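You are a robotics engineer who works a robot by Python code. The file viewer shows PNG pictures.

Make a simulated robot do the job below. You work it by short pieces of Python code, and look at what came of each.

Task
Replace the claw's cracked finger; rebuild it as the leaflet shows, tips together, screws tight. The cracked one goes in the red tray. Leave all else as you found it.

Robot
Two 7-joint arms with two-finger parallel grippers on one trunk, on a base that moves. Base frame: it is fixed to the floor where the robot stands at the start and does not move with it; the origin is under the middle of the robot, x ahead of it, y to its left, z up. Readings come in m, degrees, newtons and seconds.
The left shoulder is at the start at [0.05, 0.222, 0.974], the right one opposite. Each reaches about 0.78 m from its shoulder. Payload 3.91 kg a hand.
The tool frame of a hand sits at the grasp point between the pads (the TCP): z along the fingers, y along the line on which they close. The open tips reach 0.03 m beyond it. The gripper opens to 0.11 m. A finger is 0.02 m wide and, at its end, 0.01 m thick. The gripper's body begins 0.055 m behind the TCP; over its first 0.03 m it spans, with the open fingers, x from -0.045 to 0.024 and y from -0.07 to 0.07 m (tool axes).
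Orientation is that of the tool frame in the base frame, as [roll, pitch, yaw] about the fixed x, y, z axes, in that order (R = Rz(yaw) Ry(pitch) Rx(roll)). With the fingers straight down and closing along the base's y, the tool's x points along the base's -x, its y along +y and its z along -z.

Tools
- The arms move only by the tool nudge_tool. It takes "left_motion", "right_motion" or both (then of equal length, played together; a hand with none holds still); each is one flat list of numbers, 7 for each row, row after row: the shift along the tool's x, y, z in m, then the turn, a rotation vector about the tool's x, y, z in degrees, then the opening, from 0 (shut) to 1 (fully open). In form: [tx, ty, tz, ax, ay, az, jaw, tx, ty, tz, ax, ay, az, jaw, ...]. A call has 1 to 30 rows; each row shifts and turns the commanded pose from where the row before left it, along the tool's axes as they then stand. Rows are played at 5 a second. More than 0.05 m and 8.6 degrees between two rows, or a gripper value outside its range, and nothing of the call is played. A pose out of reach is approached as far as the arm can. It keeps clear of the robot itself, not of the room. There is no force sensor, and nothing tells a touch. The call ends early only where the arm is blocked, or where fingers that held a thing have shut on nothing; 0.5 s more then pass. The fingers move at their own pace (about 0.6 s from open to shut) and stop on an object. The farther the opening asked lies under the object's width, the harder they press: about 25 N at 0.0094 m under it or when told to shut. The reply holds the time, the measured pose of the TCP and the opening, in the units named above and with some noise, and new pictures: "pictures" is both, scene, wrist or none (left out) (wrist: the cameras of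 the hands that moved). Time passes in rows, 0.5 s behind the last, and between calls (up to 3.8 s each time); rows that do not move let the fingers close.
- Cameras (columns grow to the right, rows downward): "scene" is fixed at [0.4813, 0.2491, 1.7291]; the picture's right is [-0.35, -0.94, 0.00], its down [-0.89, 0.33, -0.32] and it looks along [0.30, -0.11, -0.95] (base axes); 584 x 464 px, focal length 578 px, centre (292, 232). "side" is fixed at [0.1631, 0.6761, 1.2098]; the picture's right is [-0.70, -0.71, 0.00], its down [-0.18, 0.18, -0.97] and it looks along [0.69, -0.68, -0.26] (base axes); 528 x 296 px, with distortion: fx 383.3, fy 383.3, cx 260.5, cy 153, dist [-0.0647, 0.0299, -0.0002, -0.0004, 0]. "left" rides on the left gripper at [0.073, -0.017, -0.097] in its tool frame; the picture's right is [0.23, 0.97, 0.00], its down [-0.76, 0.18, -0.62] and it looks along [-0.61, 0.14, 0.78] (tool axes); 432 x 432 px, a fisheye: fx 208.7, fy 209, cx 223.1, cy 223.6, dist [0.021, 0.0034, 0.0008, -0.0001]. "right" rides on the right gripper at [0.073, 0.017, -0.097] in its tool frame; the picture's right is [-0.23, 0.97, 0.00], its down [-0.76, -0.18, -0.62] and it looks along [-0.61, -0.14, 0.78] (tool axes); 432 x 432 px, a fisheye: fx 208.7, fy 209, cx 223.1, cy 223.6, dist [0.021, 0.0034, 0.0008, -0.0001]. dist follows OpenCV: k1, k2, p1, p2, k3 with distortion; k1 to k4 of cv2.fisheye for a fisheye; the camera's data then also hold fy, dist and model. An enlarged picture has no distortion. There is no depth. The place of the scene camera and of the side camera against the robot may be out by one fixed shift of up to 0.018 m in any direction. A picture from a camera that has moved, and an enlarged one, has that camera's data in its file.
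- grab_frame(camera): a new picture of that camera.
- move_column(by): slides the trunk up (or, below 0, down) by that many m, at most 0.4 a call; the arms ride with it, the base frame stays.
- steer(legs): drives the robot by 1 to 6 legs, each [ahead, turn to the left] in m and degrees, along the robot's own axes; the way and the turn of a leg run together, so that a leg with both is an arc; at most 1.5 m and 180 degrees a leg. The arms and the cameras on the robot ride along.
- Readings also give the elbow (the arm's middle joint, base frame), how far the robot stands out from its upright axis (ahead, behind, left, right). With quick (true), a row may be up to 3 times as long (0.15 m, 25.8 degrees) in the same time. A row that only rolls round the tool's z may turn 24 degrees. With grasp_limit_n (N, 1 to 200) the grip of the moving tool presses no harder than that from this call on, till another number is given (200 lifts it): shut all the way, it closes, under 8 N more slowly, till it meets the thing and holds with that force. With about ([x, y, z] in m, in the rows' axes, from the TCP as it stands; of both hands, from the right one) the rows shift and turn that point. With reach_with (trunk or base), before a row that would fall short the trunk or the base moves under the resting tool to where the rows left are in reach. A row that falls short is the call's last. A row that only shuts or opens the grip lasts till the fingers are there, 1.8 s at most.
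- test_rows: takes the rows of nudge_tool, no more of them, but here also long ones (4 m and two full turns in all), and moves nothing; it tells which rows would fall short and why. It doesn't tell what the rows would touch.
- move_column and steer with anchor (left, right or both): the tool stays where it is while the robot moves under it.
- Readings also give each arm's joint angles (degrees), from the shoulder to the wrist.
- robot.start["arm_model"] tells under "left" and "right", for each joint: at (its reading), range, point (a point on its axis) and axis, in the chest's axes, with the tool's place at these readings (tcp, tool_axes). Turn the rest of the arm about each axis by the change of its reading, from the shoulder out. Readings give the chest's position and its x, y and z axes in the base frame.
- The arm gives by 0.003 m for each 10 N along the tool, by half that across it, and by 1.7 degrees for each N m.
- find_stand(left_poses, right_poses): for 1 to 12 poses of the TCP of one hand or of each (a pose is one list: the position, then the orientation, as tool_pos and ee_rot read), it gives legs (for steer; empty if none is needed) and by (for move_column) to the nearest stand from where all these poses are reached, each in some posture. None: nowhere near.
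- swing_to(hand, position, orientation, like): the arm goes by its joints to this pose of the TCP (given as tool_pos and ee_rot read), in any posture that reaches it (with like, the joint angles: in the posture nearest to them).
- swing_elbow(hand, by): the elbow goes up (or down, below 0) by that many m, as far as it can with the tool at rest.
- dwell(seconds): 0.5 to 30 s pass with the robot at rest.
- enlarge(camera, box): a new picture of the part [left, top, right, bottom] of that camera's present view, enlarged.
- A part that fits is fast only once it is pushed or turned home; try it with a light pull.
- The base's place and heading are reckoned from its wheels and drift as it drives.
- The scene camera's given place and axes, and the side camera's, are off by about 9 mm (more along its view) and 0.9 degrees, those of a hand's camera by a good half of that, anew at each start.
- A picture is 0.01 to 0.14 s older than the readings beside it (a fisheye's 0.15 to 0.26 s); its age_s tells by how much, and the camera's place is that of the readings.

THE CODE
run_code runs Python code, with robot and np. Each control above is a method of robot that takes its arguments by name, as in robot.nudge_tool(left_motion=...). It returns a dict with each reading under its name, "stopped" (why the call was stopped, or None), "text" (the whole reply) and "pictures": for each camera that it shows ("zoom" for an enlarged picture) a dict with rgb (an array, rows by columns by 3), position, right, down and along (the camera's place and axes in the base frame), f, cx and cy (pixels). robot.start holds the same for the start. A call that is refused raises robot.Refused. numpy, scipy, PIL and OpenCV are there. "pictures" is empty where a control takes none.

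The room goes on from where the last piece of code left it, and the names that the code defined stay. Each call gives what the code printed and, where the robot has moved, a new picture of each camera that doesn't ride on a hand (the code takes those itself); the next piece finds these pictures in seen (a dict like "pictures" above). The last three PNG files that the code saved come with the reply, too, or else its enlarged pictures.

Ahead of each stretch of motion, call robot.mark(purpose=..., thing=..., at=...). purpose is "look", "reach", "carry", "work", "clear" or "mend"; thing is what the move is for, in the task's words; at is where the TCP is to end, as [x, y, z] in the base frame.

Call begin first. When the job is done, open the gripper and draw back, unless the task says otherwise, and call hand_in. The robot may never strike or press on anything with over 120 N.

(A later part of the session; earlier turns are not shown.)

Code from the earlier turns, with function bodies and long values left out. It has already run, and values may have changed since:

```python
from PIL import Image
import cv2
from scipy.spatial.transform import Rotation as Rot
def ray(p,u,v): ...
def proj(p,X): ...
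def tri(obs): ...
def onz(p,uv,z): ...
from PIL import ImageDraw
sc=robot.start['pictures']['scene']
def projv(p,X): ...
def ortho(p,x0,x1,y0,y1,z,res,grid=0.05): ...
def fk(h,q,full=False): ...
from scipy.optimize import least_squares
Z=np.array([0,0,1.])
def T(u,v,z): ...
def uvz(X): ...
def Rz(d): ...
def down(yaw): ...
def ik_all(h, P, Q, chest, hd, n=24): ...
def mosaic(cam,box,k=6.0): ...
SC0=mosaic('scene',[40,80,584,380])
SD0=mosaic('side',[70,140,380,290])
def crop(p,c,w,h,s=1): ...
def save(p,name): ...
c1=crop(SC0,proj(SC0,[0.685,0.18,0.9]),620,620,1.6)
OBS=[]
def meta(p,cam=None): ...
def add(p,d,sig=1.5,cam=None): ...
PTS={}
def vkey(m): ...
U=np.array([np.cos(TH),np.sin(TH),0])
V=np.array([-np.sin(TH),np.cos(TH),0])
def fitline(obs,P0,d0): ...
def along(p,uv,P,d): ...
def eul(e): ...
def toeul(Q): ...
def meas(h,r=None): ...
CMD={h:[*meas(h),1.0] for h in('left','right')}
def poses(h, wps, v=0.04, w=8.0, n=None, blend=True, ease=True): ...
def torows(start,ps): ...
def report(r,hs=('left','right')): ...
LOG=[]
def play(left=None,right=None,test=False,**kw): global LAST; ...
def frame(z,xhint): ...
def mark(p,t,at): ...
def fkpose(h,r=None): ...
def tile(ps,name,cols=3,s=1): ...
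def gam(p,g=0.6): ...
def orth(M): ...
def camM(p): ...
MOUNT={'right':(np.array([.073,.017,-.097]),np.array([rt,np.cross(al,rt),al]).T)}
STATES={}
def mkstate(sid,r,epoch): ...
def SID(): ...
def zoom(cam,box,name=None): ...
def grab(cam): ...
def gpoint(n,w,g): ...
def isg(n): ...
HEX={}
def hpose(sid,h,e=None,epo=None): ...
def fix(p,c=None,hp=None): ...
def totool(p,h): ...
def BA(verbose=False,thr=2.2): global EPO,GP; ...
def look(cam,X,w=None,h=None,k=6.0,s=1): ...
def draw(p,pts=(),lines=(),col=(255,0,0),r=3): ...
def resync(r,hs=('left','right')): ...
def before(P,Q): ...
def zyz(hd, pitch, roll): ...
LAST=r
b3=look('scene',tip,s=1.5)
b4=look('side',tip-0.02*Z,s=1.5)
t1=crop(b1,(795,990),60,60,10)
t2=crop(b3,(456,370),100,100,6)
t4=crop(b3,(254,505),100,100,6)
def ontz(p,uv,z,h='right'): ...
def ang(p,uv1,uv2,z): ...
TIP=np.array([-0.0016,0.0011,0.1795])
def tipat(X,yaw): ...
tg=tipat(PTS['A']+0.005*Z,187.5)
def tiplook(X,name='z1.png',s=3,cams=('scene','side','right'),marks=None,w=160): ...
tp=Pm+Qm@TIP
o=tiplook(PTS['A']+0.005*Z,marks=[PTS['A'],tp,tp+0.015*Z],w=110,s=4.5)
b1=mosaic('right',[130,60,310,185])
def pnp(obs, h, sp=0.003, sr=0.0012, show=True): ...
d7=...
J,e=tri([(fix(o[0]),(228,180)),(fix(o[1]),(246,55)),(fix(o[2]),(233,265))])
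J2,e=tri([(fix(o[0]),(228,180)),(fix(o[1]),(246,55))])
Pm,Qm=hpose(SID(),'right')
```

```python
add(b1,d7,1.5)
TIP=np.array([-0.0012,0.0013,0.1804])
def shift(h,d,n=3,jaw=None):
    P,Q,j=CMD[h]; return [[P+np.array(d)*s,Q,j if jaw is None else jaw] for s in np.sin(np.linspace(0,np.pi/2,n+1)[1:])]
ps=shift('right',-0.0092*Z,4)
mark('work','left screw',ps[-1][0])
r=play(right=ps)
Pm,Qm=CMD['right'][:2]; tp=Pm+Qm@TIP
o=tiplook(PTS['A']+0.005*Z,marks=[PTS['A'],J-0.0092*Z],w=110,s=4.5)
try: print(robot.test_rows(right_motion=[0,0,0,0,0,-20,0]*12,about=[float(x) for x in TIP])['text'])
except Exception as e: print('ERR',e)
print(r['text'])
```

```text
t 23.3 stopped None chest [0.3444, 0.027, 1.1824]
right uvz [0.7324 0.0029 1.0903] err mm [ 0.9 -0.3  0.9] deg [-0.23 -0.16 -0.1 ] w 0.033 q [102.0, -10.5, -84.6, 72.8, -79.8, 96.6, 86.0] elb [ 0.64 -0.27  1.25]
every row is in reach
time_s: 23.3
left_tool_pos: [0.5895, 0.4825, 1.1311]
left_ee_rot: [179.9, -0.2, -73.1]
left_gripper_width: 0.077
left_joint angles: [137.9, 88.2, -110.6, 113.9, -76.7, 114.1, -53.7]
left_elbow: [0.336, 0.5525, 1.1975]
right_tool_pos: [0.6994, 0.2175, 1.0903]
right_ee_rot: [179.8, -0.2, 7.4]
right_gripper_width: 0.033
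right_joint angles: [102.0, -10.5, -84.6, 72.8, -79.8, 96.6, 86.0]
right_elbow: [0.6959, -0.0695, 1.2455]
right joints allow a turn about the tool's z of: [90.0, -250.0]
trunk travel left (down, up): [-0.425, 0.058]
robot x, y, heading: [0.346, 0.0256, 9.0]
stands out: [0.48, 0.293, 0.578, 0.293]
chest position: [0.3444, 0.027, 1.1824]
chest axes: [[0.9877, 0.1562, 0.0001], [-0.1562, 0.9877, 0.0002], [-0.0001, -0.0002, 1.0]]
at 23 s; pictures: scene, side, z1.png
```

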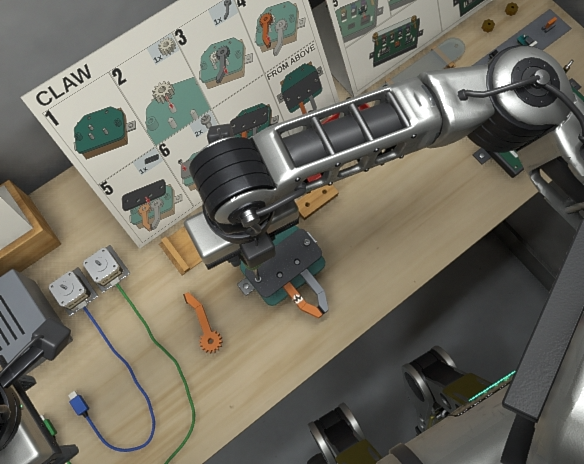

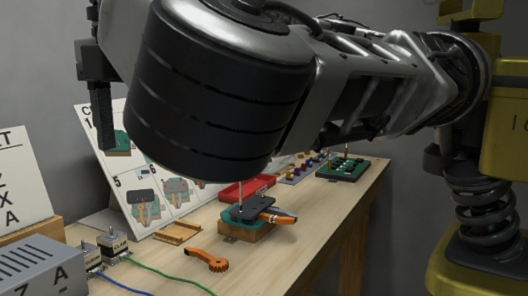

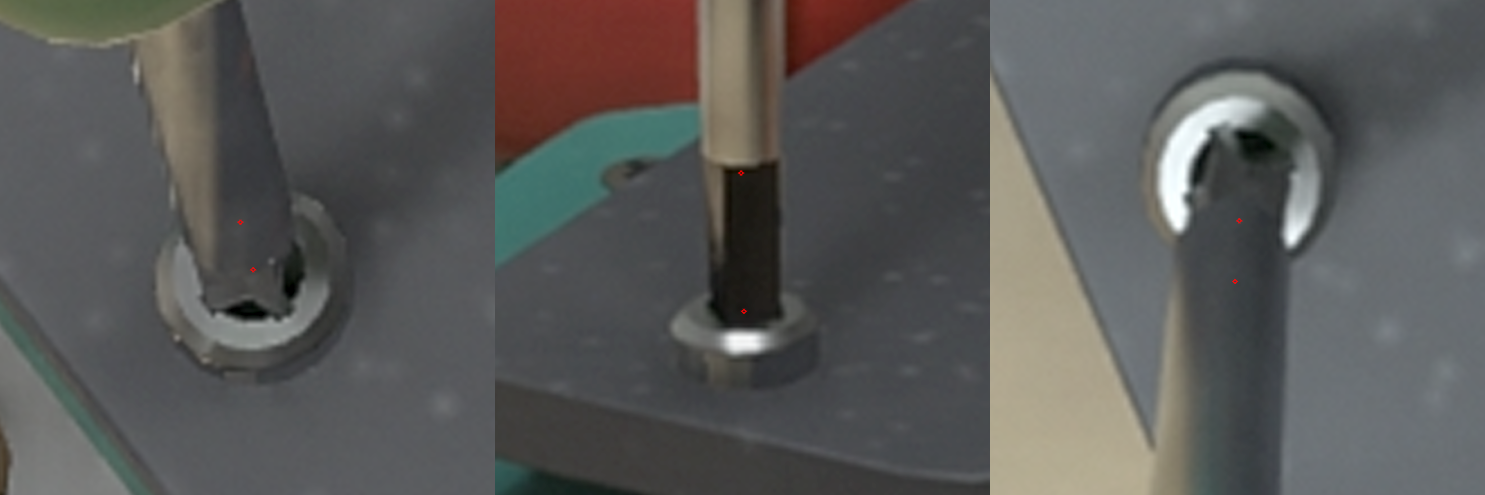

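```python
def spin(rows,quiet=False,**kw):
    # rows: (down mm, anticlockwise-from-above deg), about the bit
    global LAST
    for i in range(0,len(rows),30):
        rr=rows[i:i+30]
        r=robot.nudge_tool(right_motion=[float(x) for dz,a in rr for x in (0,0,dz/1000,0,0,-a,0)],about=[float(x) for x in TIP],**kw); LAST=r; LOG.append(r)
        P,Q,j=CMD['right']; X=P+Q@TIP+Q[:,2]*sum(a for a,b in rr)/1000; Q=Q@Rz(-sum(b for a,b in rr)); CMD['right']=[X-Q@TIP,Q,j]
        if r['stopped']: print('STOPPED',r['text']); break
    if not quiet: report(r,['right'])
    return r
mark('work','left screw',CMD['right'][0])
rows=[(1.4,2),(0,7),(0,12),(0,16)]+[(0,20)]*8+[(0,20),(-0.4,8)]
print(sum(b for a,b in rows))
try: r=spin(rows)
except robot.Refused as e: print('refused',e)
o=tiplook(PTS['A']+0.005*Z,marks=[PTS['A'],J-0.0076*Z],w=110,s=4.5)
```

```text
225
t 26.6 stopped None chest [0.3442, 0.0267, 1.1821]
right uvz [0.7301 0.0006 1.0913] err mm [0.2 0.2 2.9] deg [ 0.12 -0.16 -0.1 ] w 0.033 q [98.2, -10.2, -80.0, 74.1, -84.7, 100.3, -138.0] elb [ 0.65 -0.27  1.23]
at 27 s; pictures: scene, side, z1.png
```

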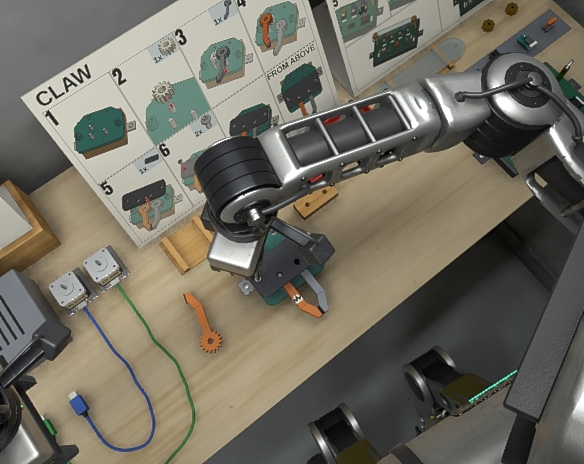

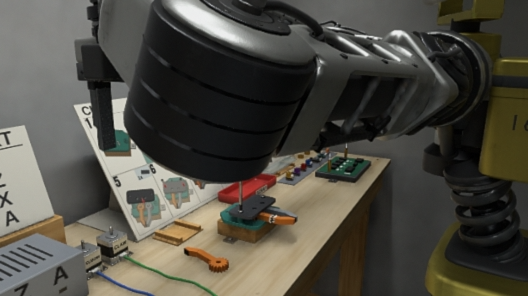

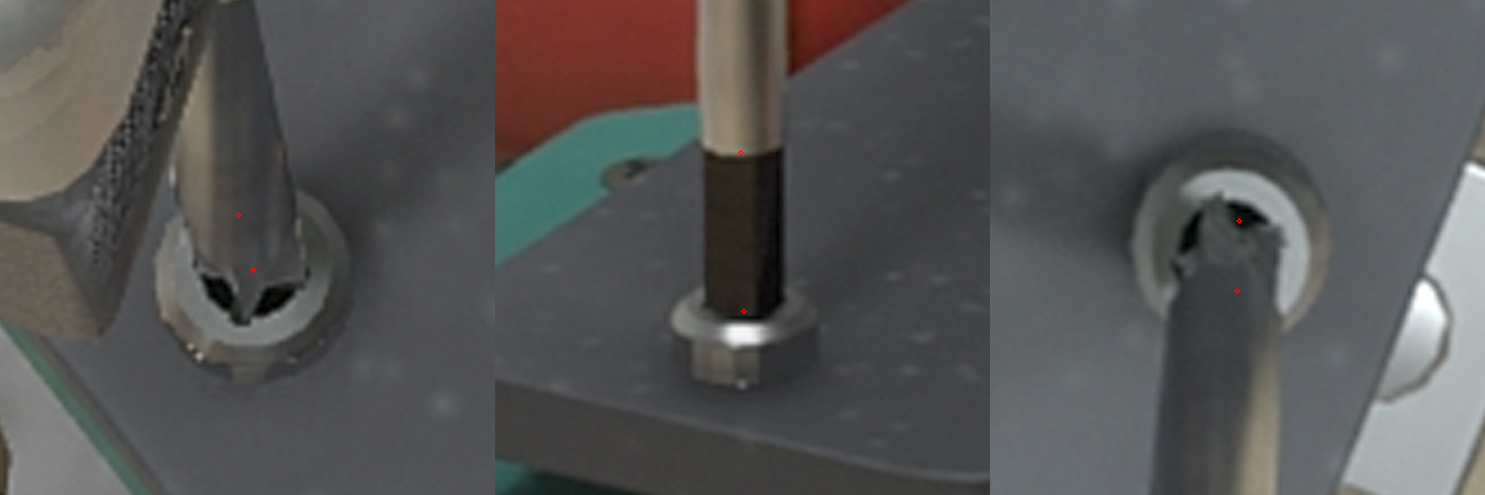

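```python
from scipy.ndimage import map_coordinates,gaussian_filter1d
def vprof(p,X,zs,offs):
    f=fix(p); rt=np.cross(X-f['position'],Z); rt/=np.linalg.norm(rt)
    uv=projv(f,X+zs[:,None,None]*Z+np.array(offs)[None,:,None]*rt)
    return map_coordinates(p['rgb'].astype(float).mean(2),[uv[...,1],uv[...,0]],order=1)
def joinz(X,p=None):
    p=p or look('side',X+0.012*Z); zs=np.arange(0.006,0.021 if p['rgb'].shape[0]==495 else 0.036,0.00005)
    g=gaussian_filter1d(vprof(p,X,zs,np.linspace(-.001,.001,9)).mean(1),6,order=1); return zs[np.argmax(g)]*1000
print('join now',joinz(PTS['A'],o[1]),joinz(PTS['A']))
def cycle(up,dn,sg=1,last=0.0):
    return [(-up*0.55,0),(-up*0.45,0)]+[(0,-sg*a) for a in [15]+[24]*10+[15]]+[(dn*0.4,0),(dn*0.4,0),(dn*0.2,sg*2)]+[(0,sg*a) for a in [20]+[24]*10]+[(last,sg*8)]
r=spin(cycle(8,7.2,1,-0.5))
print('join',joinz(PTS['A']),'cmd tip',(CMD['right'][0]+CMD['right'][1]@TIP-PTS['A'])*1000)
o=tiplook(PTS['A']+0.005*Z,marks=[PTS['A'],J-0.0076*Z],w=110,s=4.5)
```

```text
join now 12.299999999999962 12.299999999999962
t 32.7 stopped None chest [0.3443, 0.0272, 1.1824]
right uvz [ 0.7301 -0.0003  1.0907] err mm [ 0.2 -0.8  1. ] deg [ 0.17 -0.24 -0.1 ] w 0.033 q [98.9, -9.9, -80.7, 74.2, -83.7, 99.6, -138.1] elb [ 0.65 -0.27  1.24]
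join 13.149999999999958 cmd tip [ 0.4227 -0.1461 -4.8   ]
at 33 s; pictures: scene, side, z1.png
```

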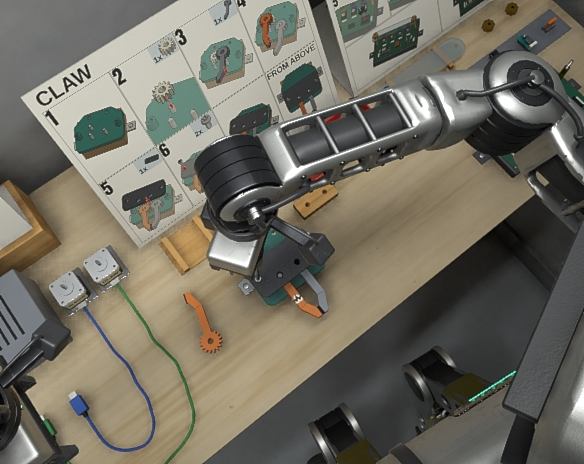

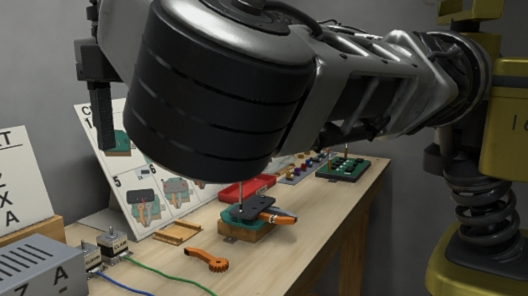

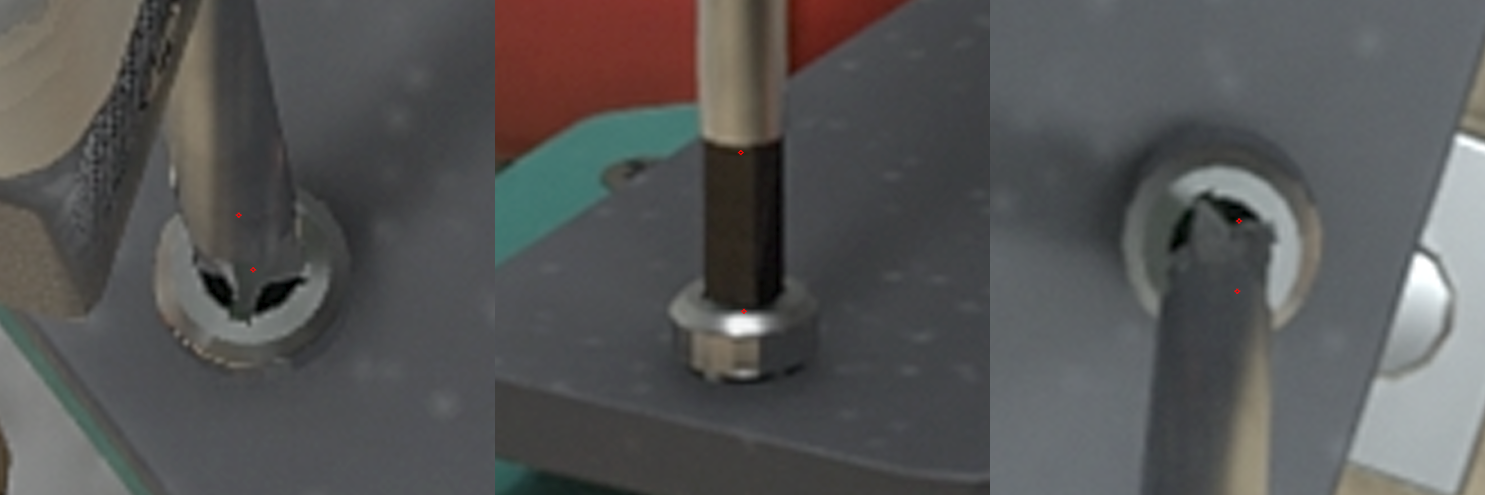

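```python
def cmdtip(): return CMD['right'][0]+CMD['right'][1]@TIP
r=spin(cycle(8,6.4,1,-0.3)+[(-7,0)])
print('join',joinz(PTS['A']),'cmd tip',(cmdtip()-PTS['A'])*1000)
o=tiplook(PTS['A']+0.005*Z,marks=[PTS['A']],w=110,s=4.5)
```

```text
t 39.0 stopped None chest [0.3444, 0.0269, 1.1823]
right uvz [ 0.7303 -0.0011  1.099 ] err mm [ 0.4 -1.6  0.4] deg [ 0.11  0.2  -0.1 ] w 0.033 q [99.6, -10.0, -80.2, 73.5, -83.0, 100.3, -138.5] elb [ 0.65 -0.27  1.24]
join 20.149999999999913 cmd tip [ 0.4227 -0.1461  4.1   ]
at 39 s; pictures: scene, side, z1.png
```

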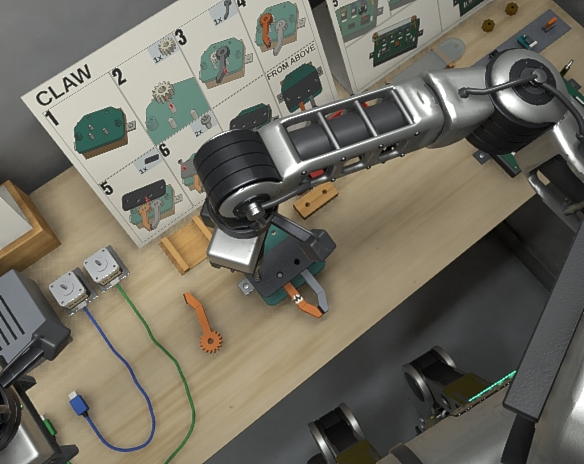

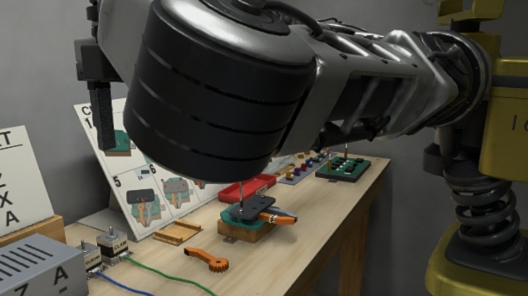

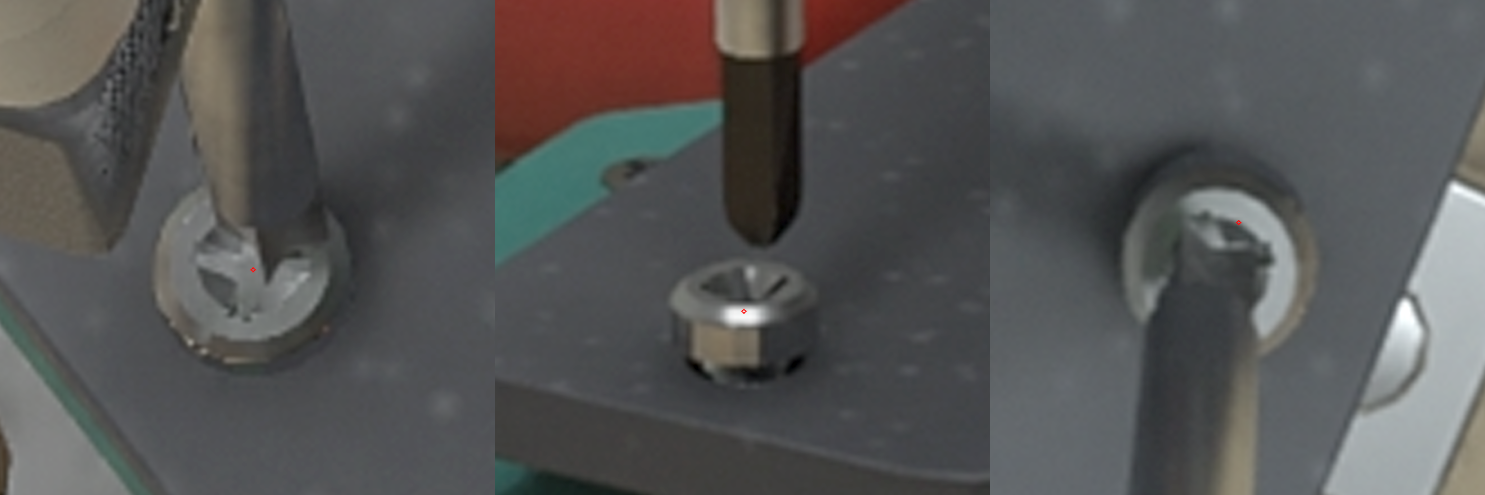

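```python
print('join in tool',ontz(o[2],(211,333),0.1647))
Jn,e=tri([(fix(o[0]),(262,168)),(fix(o[1]),(266,45))]); print(uvz(Jn-PTS['A'])*1000,e)
def headz(X,p=None,lo=-0.005,hi=0.009):
    p=p or look('side',X+0.005*Z); zs=np.arange(lo,hi,0.00005)
    g=gaussian_filter1d(vprof(p,X,zs,np.linspace(-.0008,.0008,9)).mean(1),8); return round(zs[np.argmax(g)]*1000,2)
H0={n:headz(PTS[n],SD0,-0.004,-0.001) for n in 'AB'}; print(H0,'rise',headz(PTS['A'],lo=-.002,hi=.001)-H0['A'])
def cyc(dn,up,sg=1,last=0.0):
    return [(0,-sg*a) for a in [15]+[24]*10+[15]]+[(dn*0.4,0),(dn*0.4,0),(dn*0.2,sg*2)]+[(0,sg*a) for a in [20]+[24]*10]+[(last,sg*8)]+([(-up*.5,0),(-up*.5,0)] if up else [])
r=spin(cyc(6.6,7,1,-0.35))
print('rise',headz(PTS['A'],lo=-.001,hi=.002)-H0['A'],'cmd tip',(cmdtip()-PTS['A'])*1000)
o=tiplook(PTS['A']+0.008*Z,marks=[PTS['A']],w=110,s=4.5)
```

```text
join in tool [-0.0014  0.0009  0.1647]
[-0.6519 -1.7064 20.4255] [0.11, 0.11]
{'A': np.float64(-2.45), 'B': np.float64(-2.25)} rise 2.1
t 45.0 stopped None chest [0.3445, 0.0272, 1.1823]
right uvz [0.7298 0.0003 1.0992] err mm [-0.1 -0.2 -0.2] deg [-0.08 -0.06  0.1 ] w 0.033 q [99.8, -10.3, -80.2, 73.4, -83.0, 100.4, -138.5] elb [ 0.65 -0.27  1.24]
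rise 2.85 cmd tip [ 0.4227 -0.1461  4.85  ]
at 45 s; pictures: scene, side, z1.png
```

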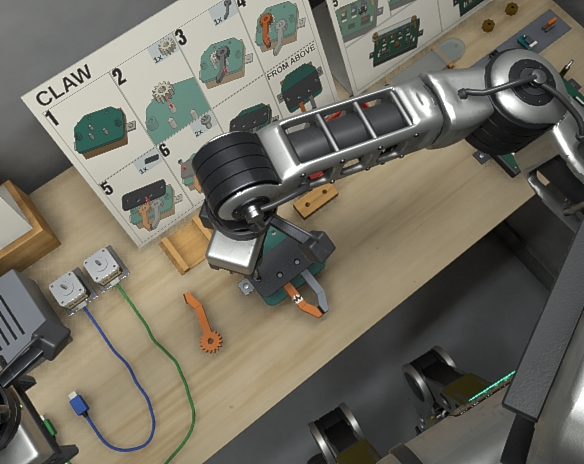

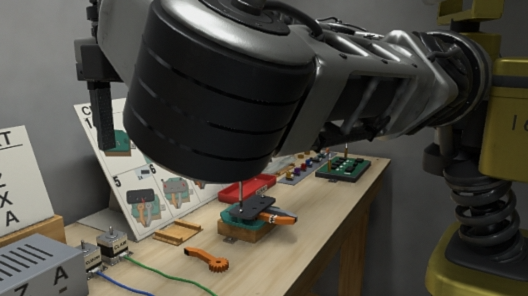

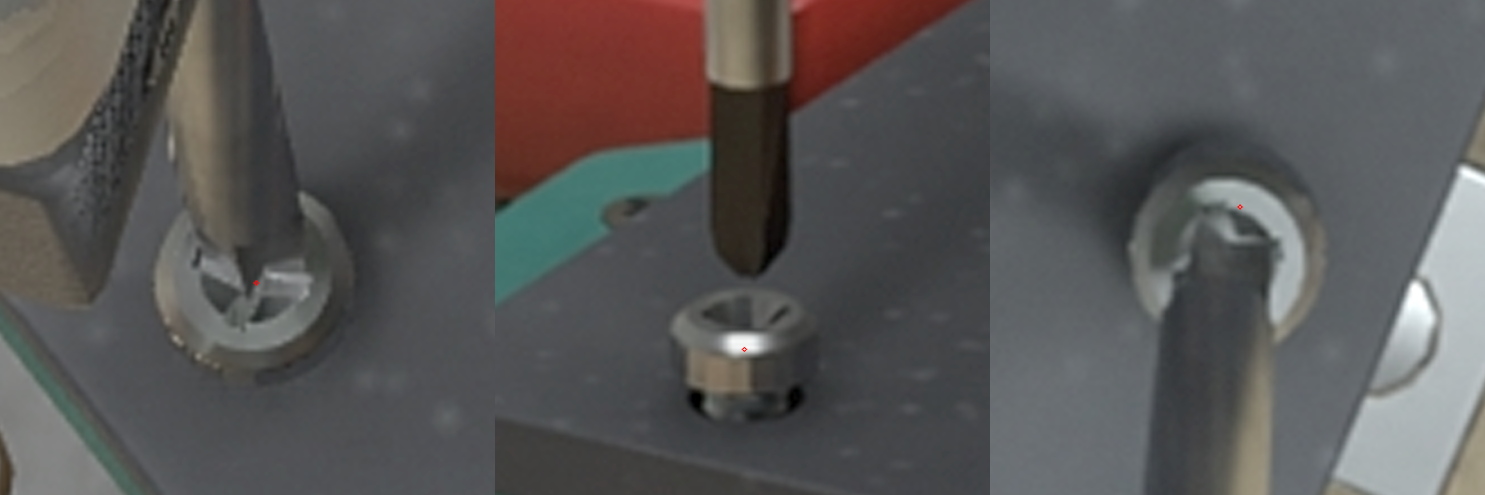

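```python
def rise(n,exp,w=1.3): return round(headz(PTS[n],lo=(exp+H0[n]-w)/1000,hi=(exp+H0[n]+w)/1000)-H0[n],2)
RA=2.85
for i in range(4):
    r=spin(cyc(6.6,7,1,-0.35),quiet=True)
    x=rise('A',RA+0.5); print('rise',x,'cmd tip',(cmdtip()-PTS['A'])*1000,r['right_joint angles'][6]); ok=abs(x-RA-0.75)<0.2; RA=x
    if not ok or r['stopped']: break
o=tiplook(PTS['A']+0.010*Z,marks=[PTS['A']],w=110,s=4.5)
```

```text
rise 3.4 cmd tip [ 0.4227 -0.1461  5.6   ] -138.7
at 51 s; pictures: scene, side, z1.png
```

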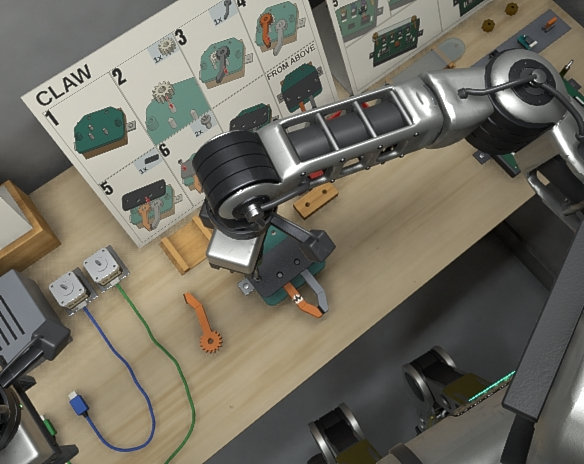

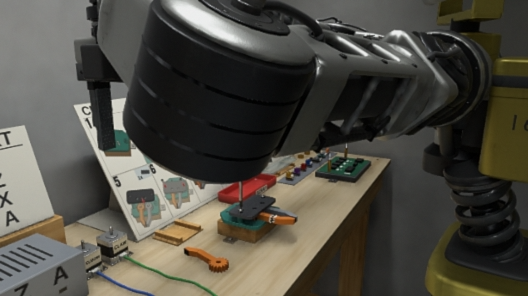

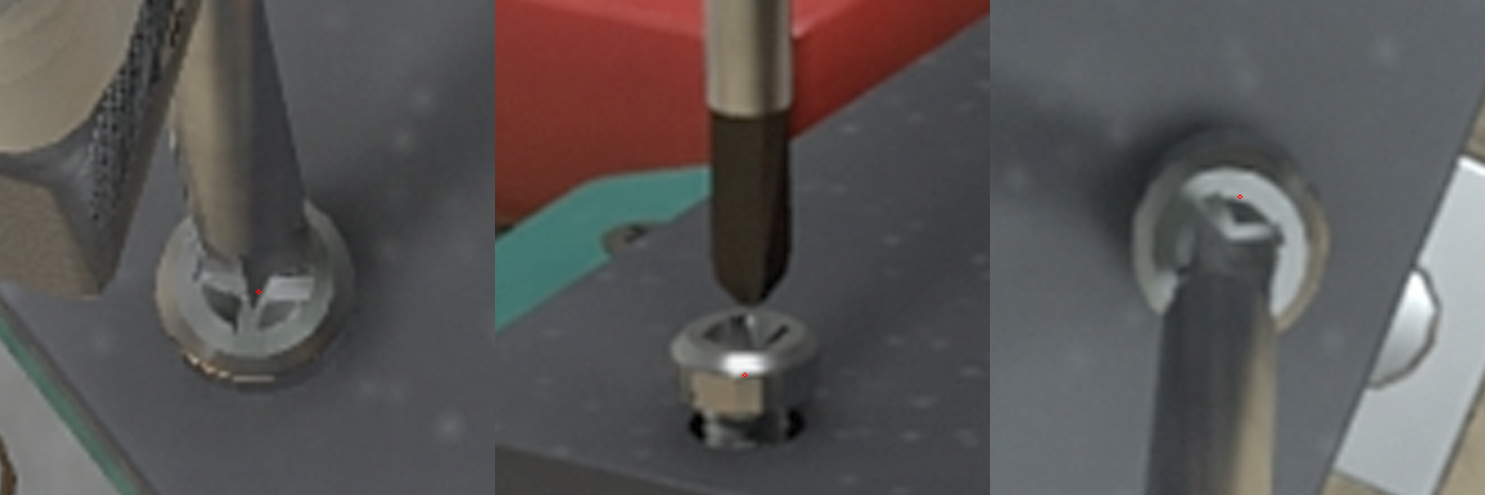

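```python
def split(a,first=None):
    n=int(np.ceil(abs(a)/24-1e-9)); return [a/n]*n if n else []
def cyc2(back,dn,fwd,up,sg=1,last=0.0):
    return [(0,-sg*a) for a in split(back)]+[(dn*0.4,0),(dn*0.4,0),(dn*0.2,sg*2)]+[(0,sg*a) for a in split(fwd-10)]+[(last,sg*8)]+([(-up*.5,0),(-up*.5,0)] if up else [])
r=spin(cyc2(180,6.8,180,7,1,0),quiet=True)
x=rise('A',RA+0.3); print('rise',x,'cmd tip',(cmdtip()-PTS['A'])*1000); RA=x
o=tiplook(PTS['A']+0.010*Z,marks=[PTS['A']],w=110,s=4.5)
```

```text
rise 3.6 cmd tip [ 0.4227 -0.1461  5.8   ]
at 56 s; pictures: scene, side, z1.png
```

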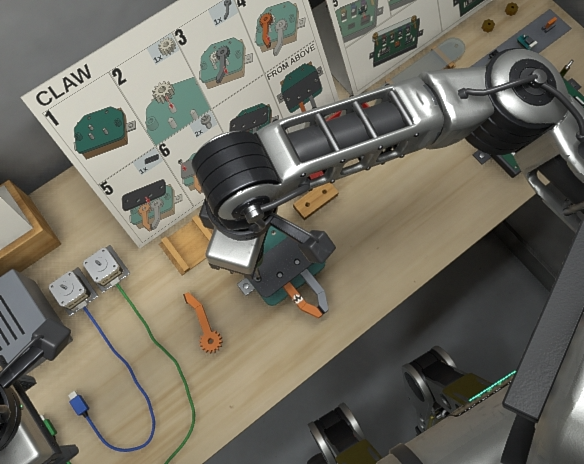

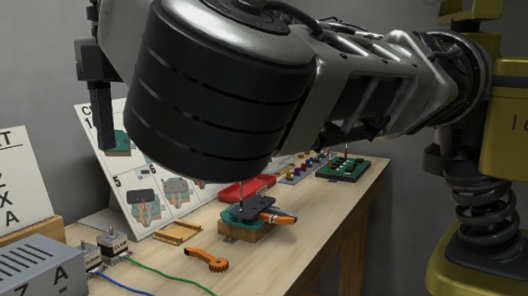

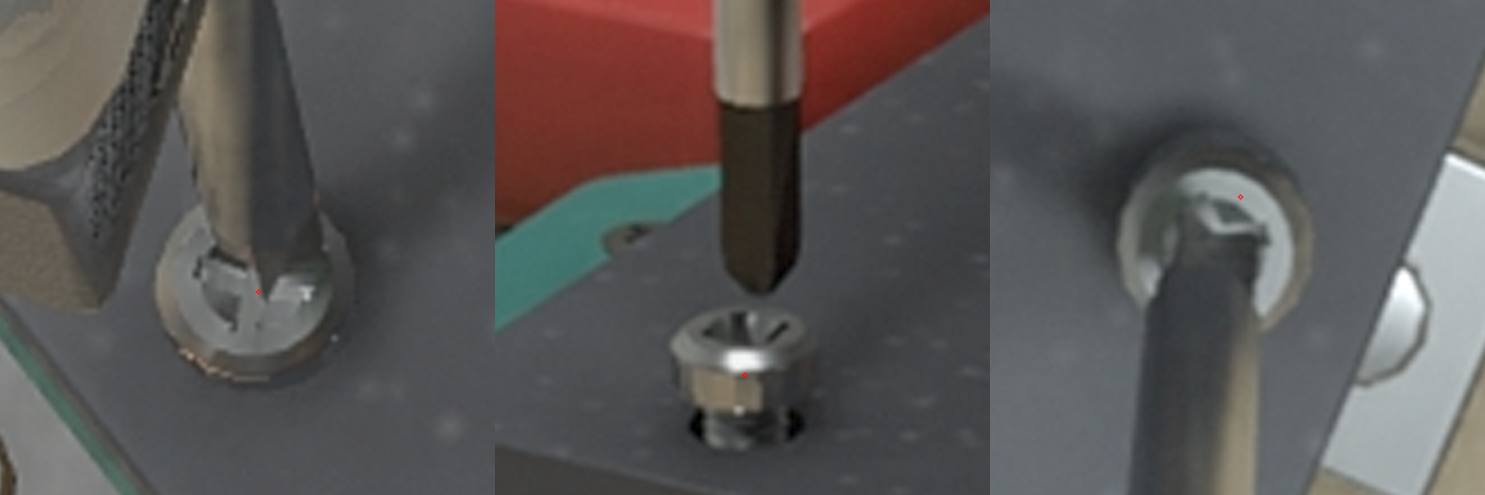

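```python
oprev=o
r=spin(cyc2(285,7.0,285,7.2,1,-0.2),quiet=True)
x=rise('A',RA+0.3); print('rise',x,'cmd tip',(cmdtip()-PTS['A'])*1000); RA=x
o=tiplook(PTS['A']+0.010*Z,marks=[PTS['A']],w=110,s=4.5)
```

```text
rise 4.1 cmd tip [ 0.4227 -0.1461  6.2   ]
at 62 s; pictures: scene, side, z1.png
```

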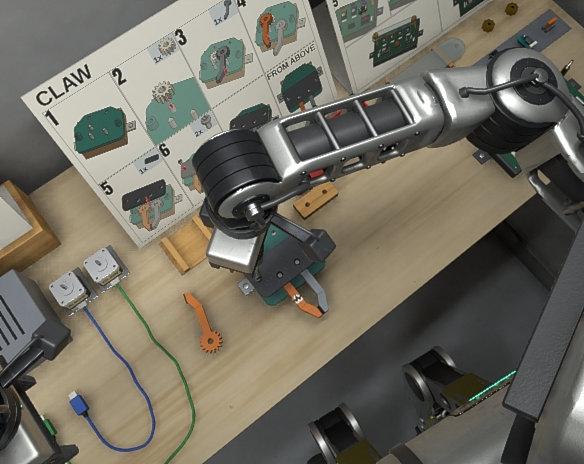

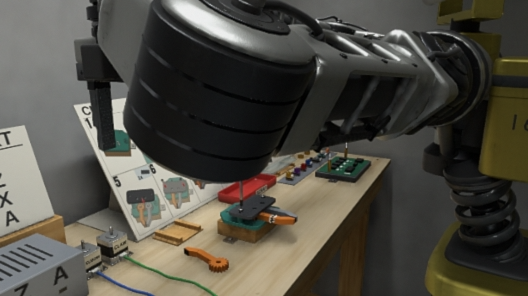

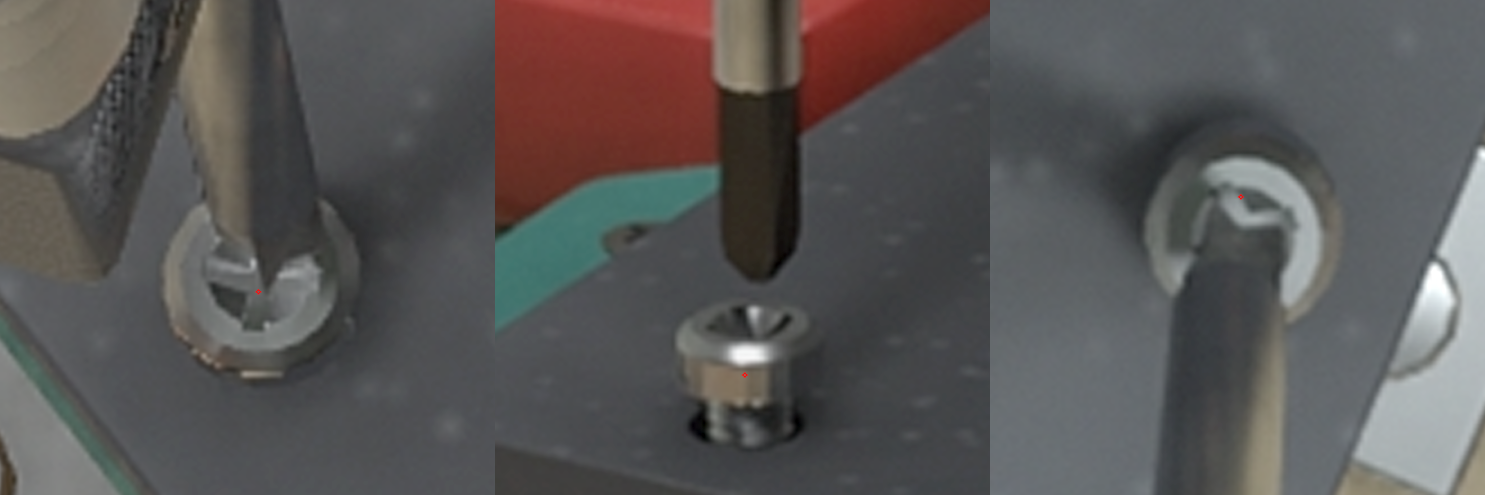

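```python
tile([gam(crop(p,c,220,220,3),.75) for p,c in [(oprev[1],(250,370)),(o[1],(250,370)),(oprev[0],(255,285)),(o[0],(255,285))]],'z1.png',2)
a=look('right',T(0.96,-0.06,0.98),s=2); lf=crop(SC0,proj(SC0,onz(sc,(204,122),0.95)),200,200,4); save(lf,'z2.png')
```

```text
at 62 s; pictures: z1.png, z2.png
```

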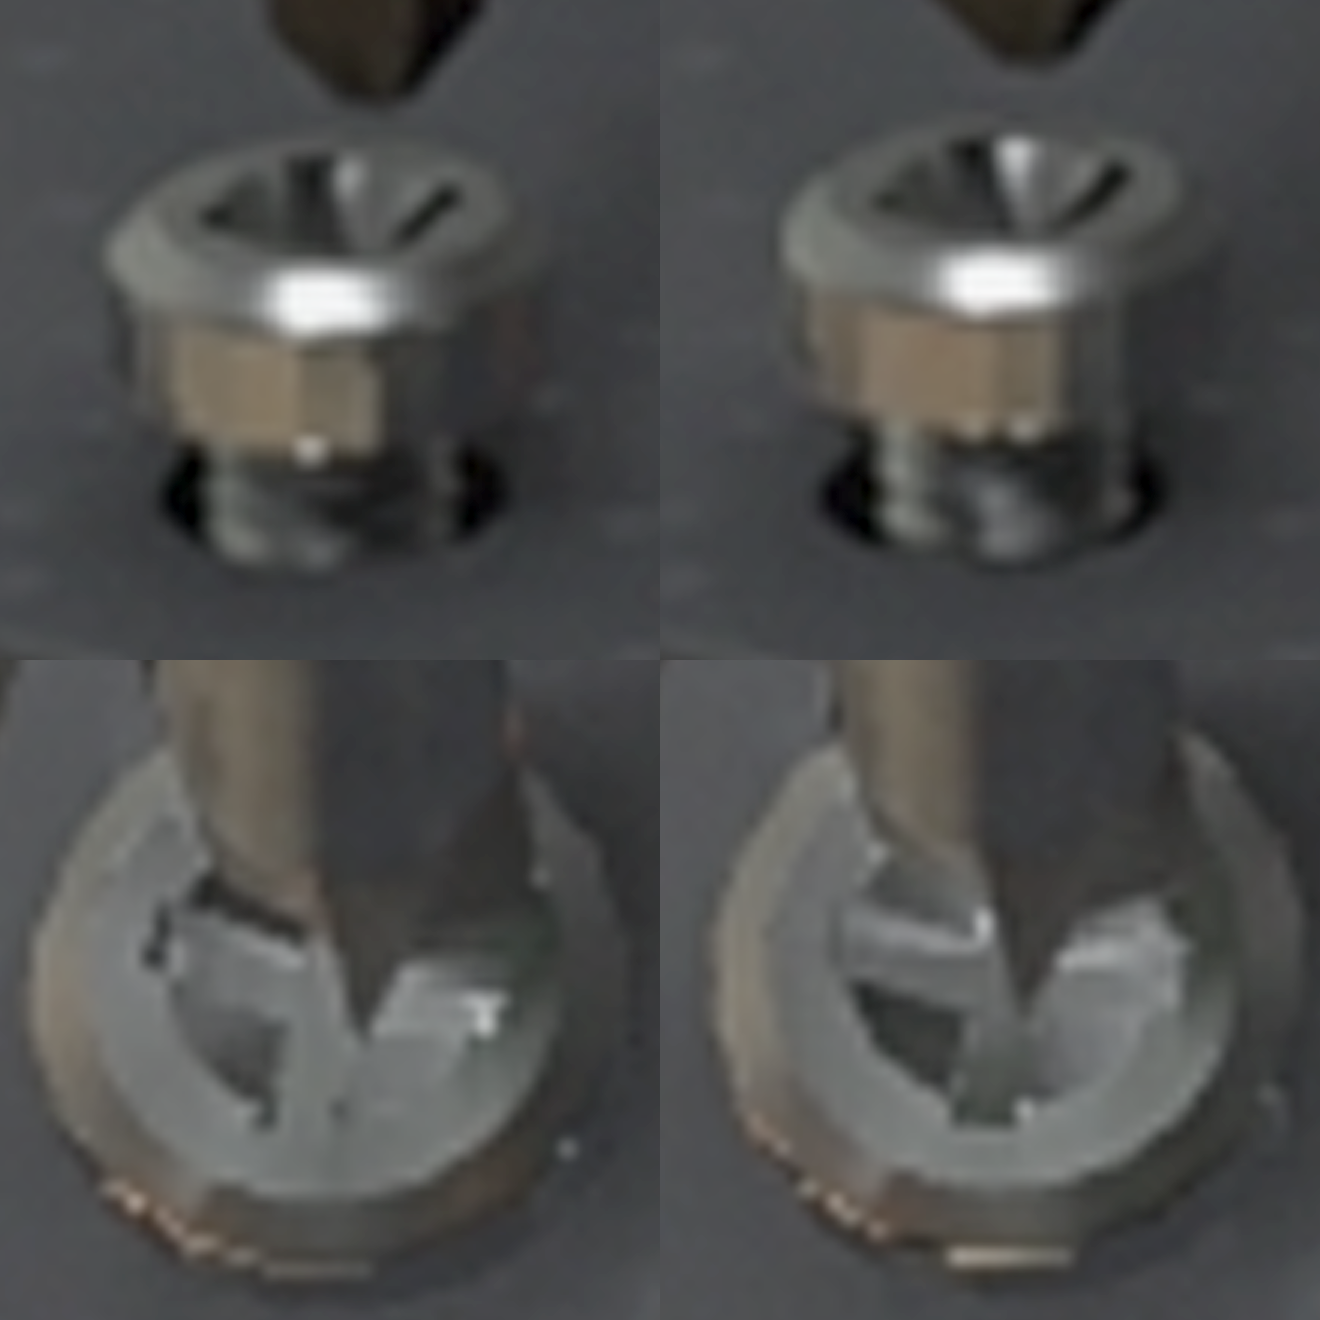

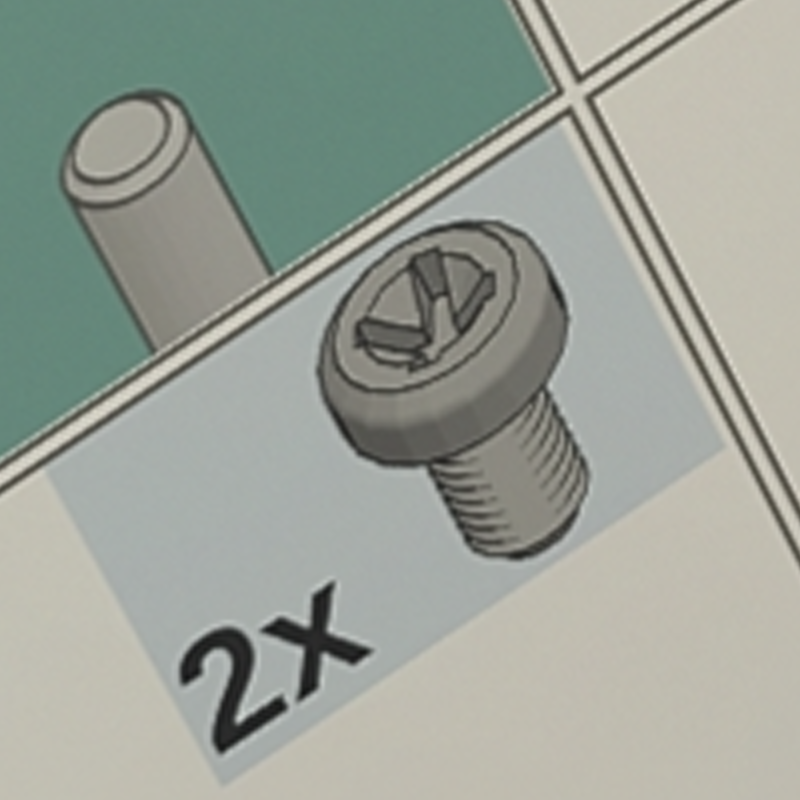

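```python
OFFR=np.array([0.0004,-0.0001,0])
A_,B_=PTS['A']+OFFR,PTS['B']+OFFR
tg=tipat(B_+0.004*Z,187.5)
mark('reach','right screw',tg[0])
ps=poses('right',[tipat(A_+0.012*Z,390),tipat((A_+B_)/2+0.013*Z,300),tipat(B_+0.010*Z,210),tg],v=0.012,w=18)
r=play(right=ps,quick=True)
o=tiplook(PTS['B']+0.005*Z,marks=[PTS['B'],PTS['B']+0.004*Z,PTS['B']+0.0197*Z],w=110,s=4.5)
```

```text
t 65.5 stopped None chest [0.3437, 0.0269, 1.1831]
right uvz [ 0.7315 -0.0888  1.0985] err mm [ 0.3 -0.2 -0.1] deg [ 0.1  -0.02  0.2 ] w 0.033 q [110.6, 7.4, -94.2, 89.3, -69.6, 88.8, 82.3] elb [ 0.63 -0.36  1.29]
at 65 s; pictures: scene, side, z1.png
```

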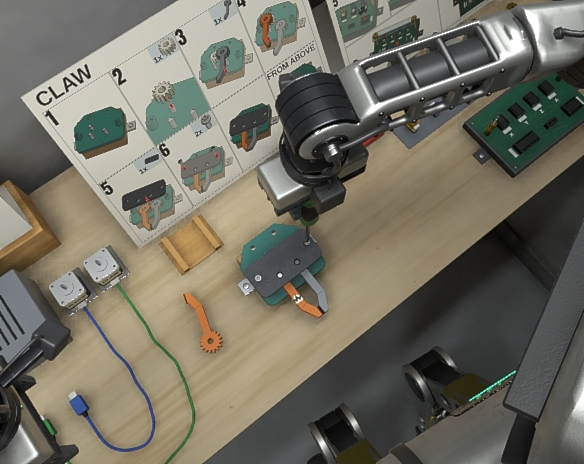

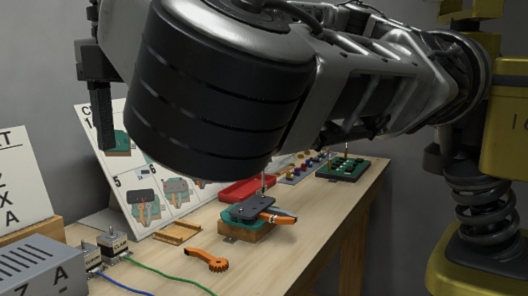

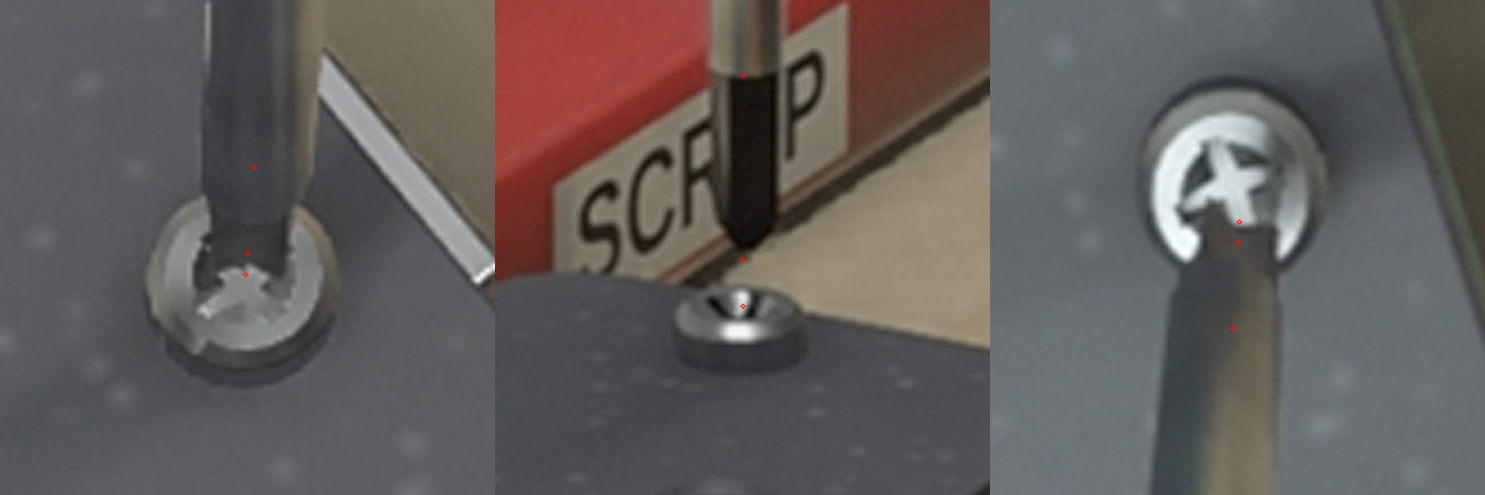

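```python
mark('work','right screw',CMD['right'][0]-0.01*Z)
r=spin([(4,0),(3.5,0),(1.8,0),(1.1,2),(0,7),(0,14)]+[(0,a) for a in split(200)]+[(-0.4,8),(-4.2,0),(-4.2,0)],quiet=True)
RB=rise('B',0.5); print('rise',RB,'cmd tip',(cmdtip()-PTS['B'])*1000,r['right_joint angles'][6])
if abs(RB-0.62)<0.25:
  for i in range(4):
    r=spin(cyc2(280,6.7,280,7.1,1,-0.35),quiet=True)
    x=rise('B',RB+0.5); print('rise',x,'cmd tip',(cmdtip()-PTS['B'])*1000,r['right_joint angles'][6]); ok=abs(x-RB-0.75)<0.17; RB=x
    if not ok or r['stopped']: break
o=tiplook(PTS['B']+0.008*Z,marks=[PTS['B']],w=110,s=4.5)
```

```text
rise 0.7 cmd tip [ 0.4 -0.1  2.4] -145.3
rise 1.4 cmd tip [ 0.4  -0.1   3.15] -145.5
rise 2.2 cmd tip [ 0.4 -0.1  3.9] -145.6
rise 2.9 cmd tip [ 0.4  -0.1   4.65] -145.8
rise 3.65 cmd tip [ 0.4 -0.1  5.4] -145.8
at 95 s; pictures: scene, side, z1.png
```

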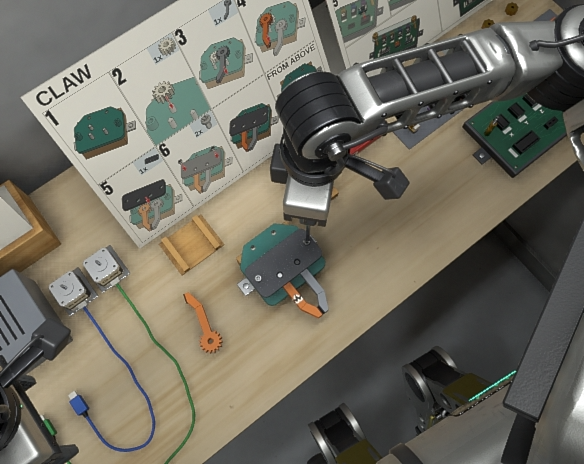

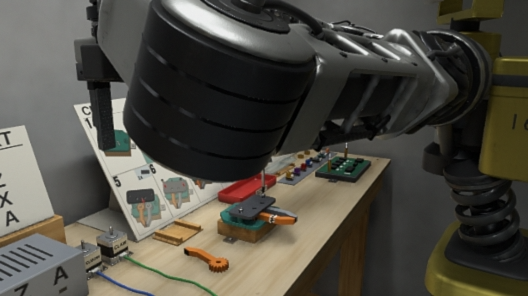

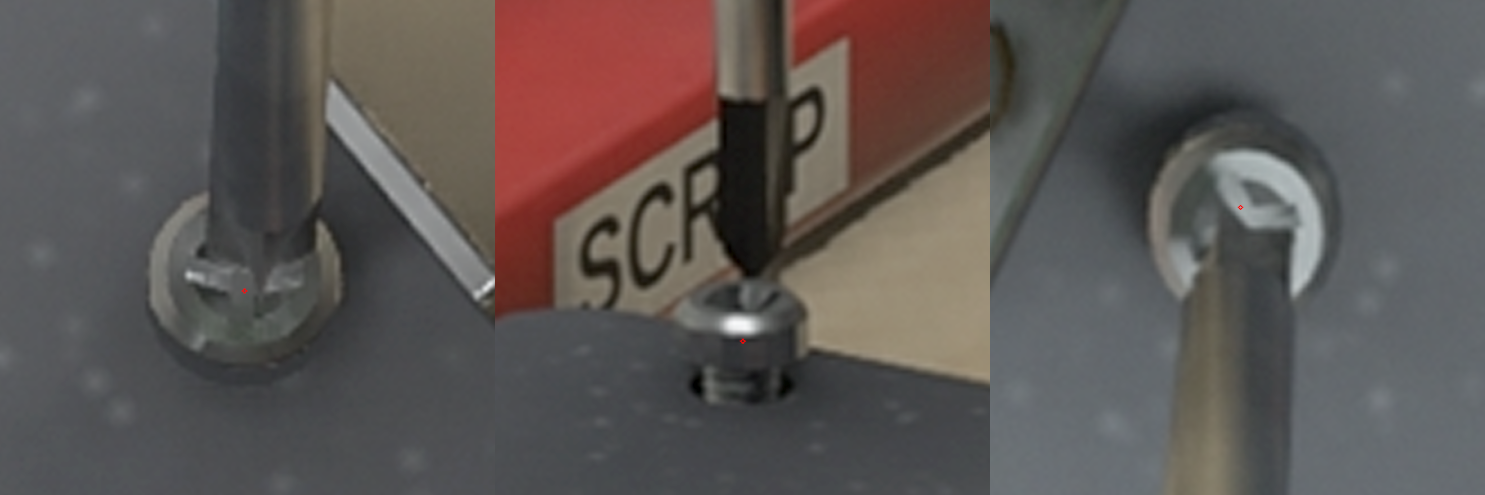

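```python
oprev=o
r=spin(cyc2(280,6.7,280,7.6,1,-0.2),quiet=True)
x=rise('B',RB+0.4); print('rise',x,'cmd tip',(cmdtip()-PTS['B'])*1000); RB=x
o=tiplook(PTS['B']+0.008*Z,marks=[PTS['B']],w=110,s=4.5)
def ortho2(p,u0,u1,v0,v1,z,res=0.00015,grid=0.01):
    us=np.arange(u1,u0,-res); vs=np.arange(v1,v0,-res)
    X=us[:,None,None]*U+vs[None,:,None]*V+z*Z
    uv=projv(fix(p),X).astype(np.float32)
    im=Image.fromarray(cv2.remap(p['rgb'],uv[...,0],uv[...,1],cv2.INTER_CUBIC))
    if grid:
        d=ImageDraw.Draw(im,'RGBA')
        for x in np.arange(np.ceil(u0/grid)*grid,u1,grid):
            r=(u1-x)/res; d.line([0,r,im.width,r],fill=(0,255,255,60)); d.text((2,r),'%.3f'%x,fill=(255,255,0,255))
        for y in np.arange(np.ceil(v0/grid)*grid,v1,grid):
            c=(v1-y)/res; d.line([c,0,c,im.height],fill=(0,255,255,60)); d.text((c,2),'%.3f'%y,fill=(255,255,0,255))
    return im
CL=T(0.71,-0.043,0.90)
m1=look('scene',CL,110,110); ortho2(m1,.62,.80,-.12,.035,PTS['h1'][2]).save('z2.png')
s1=look('side',CL-0.01*Z,s=2.2); save(s1,'z3.png')
for n in ['A','h1','ob_o','cs1','rl1a','rl1b','rl2a','rl2b','rl1c','rk2','spare','bh1','knot','lf1','ar5']: print(n,uvz(PTS[n]))
```

```text
rise 4.15 cmd tip [ 0.4 -0.1  6.5]
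A [0.7298 0.0025 0.9141]
h1 [ 0.7155 -0.0269  0.9105]
ob_o [ 0.6572 -0.0206  0.9016]
cs1 [ 0.7794 -0.0235  0.891 ]
rl1a [0.8231 0.0801 0.864 ]
rl1b [0.8226 0.0718 0.864 ]
rl2a [0.8232 0.0202 0.864 ]
rl2b [0.8226 0.0114 0.864 ]
rl1c [0.8882 0.0804 0.864 ]
rk2 [0.8231 0.0878 0.854 ]
spare [0.7092 0.1122 0.8623]
bh1 [ 0.79   -0.1403  0.8662]
knot [ 0.6653 -0.1863  0.8507]
lf1 [0.9034 0.1068 0.8623]
ar5 [0.9297 0.0615 0.9096]
at 102 s; pictures: scene, side, z1.png, z2.png, z3.png
```

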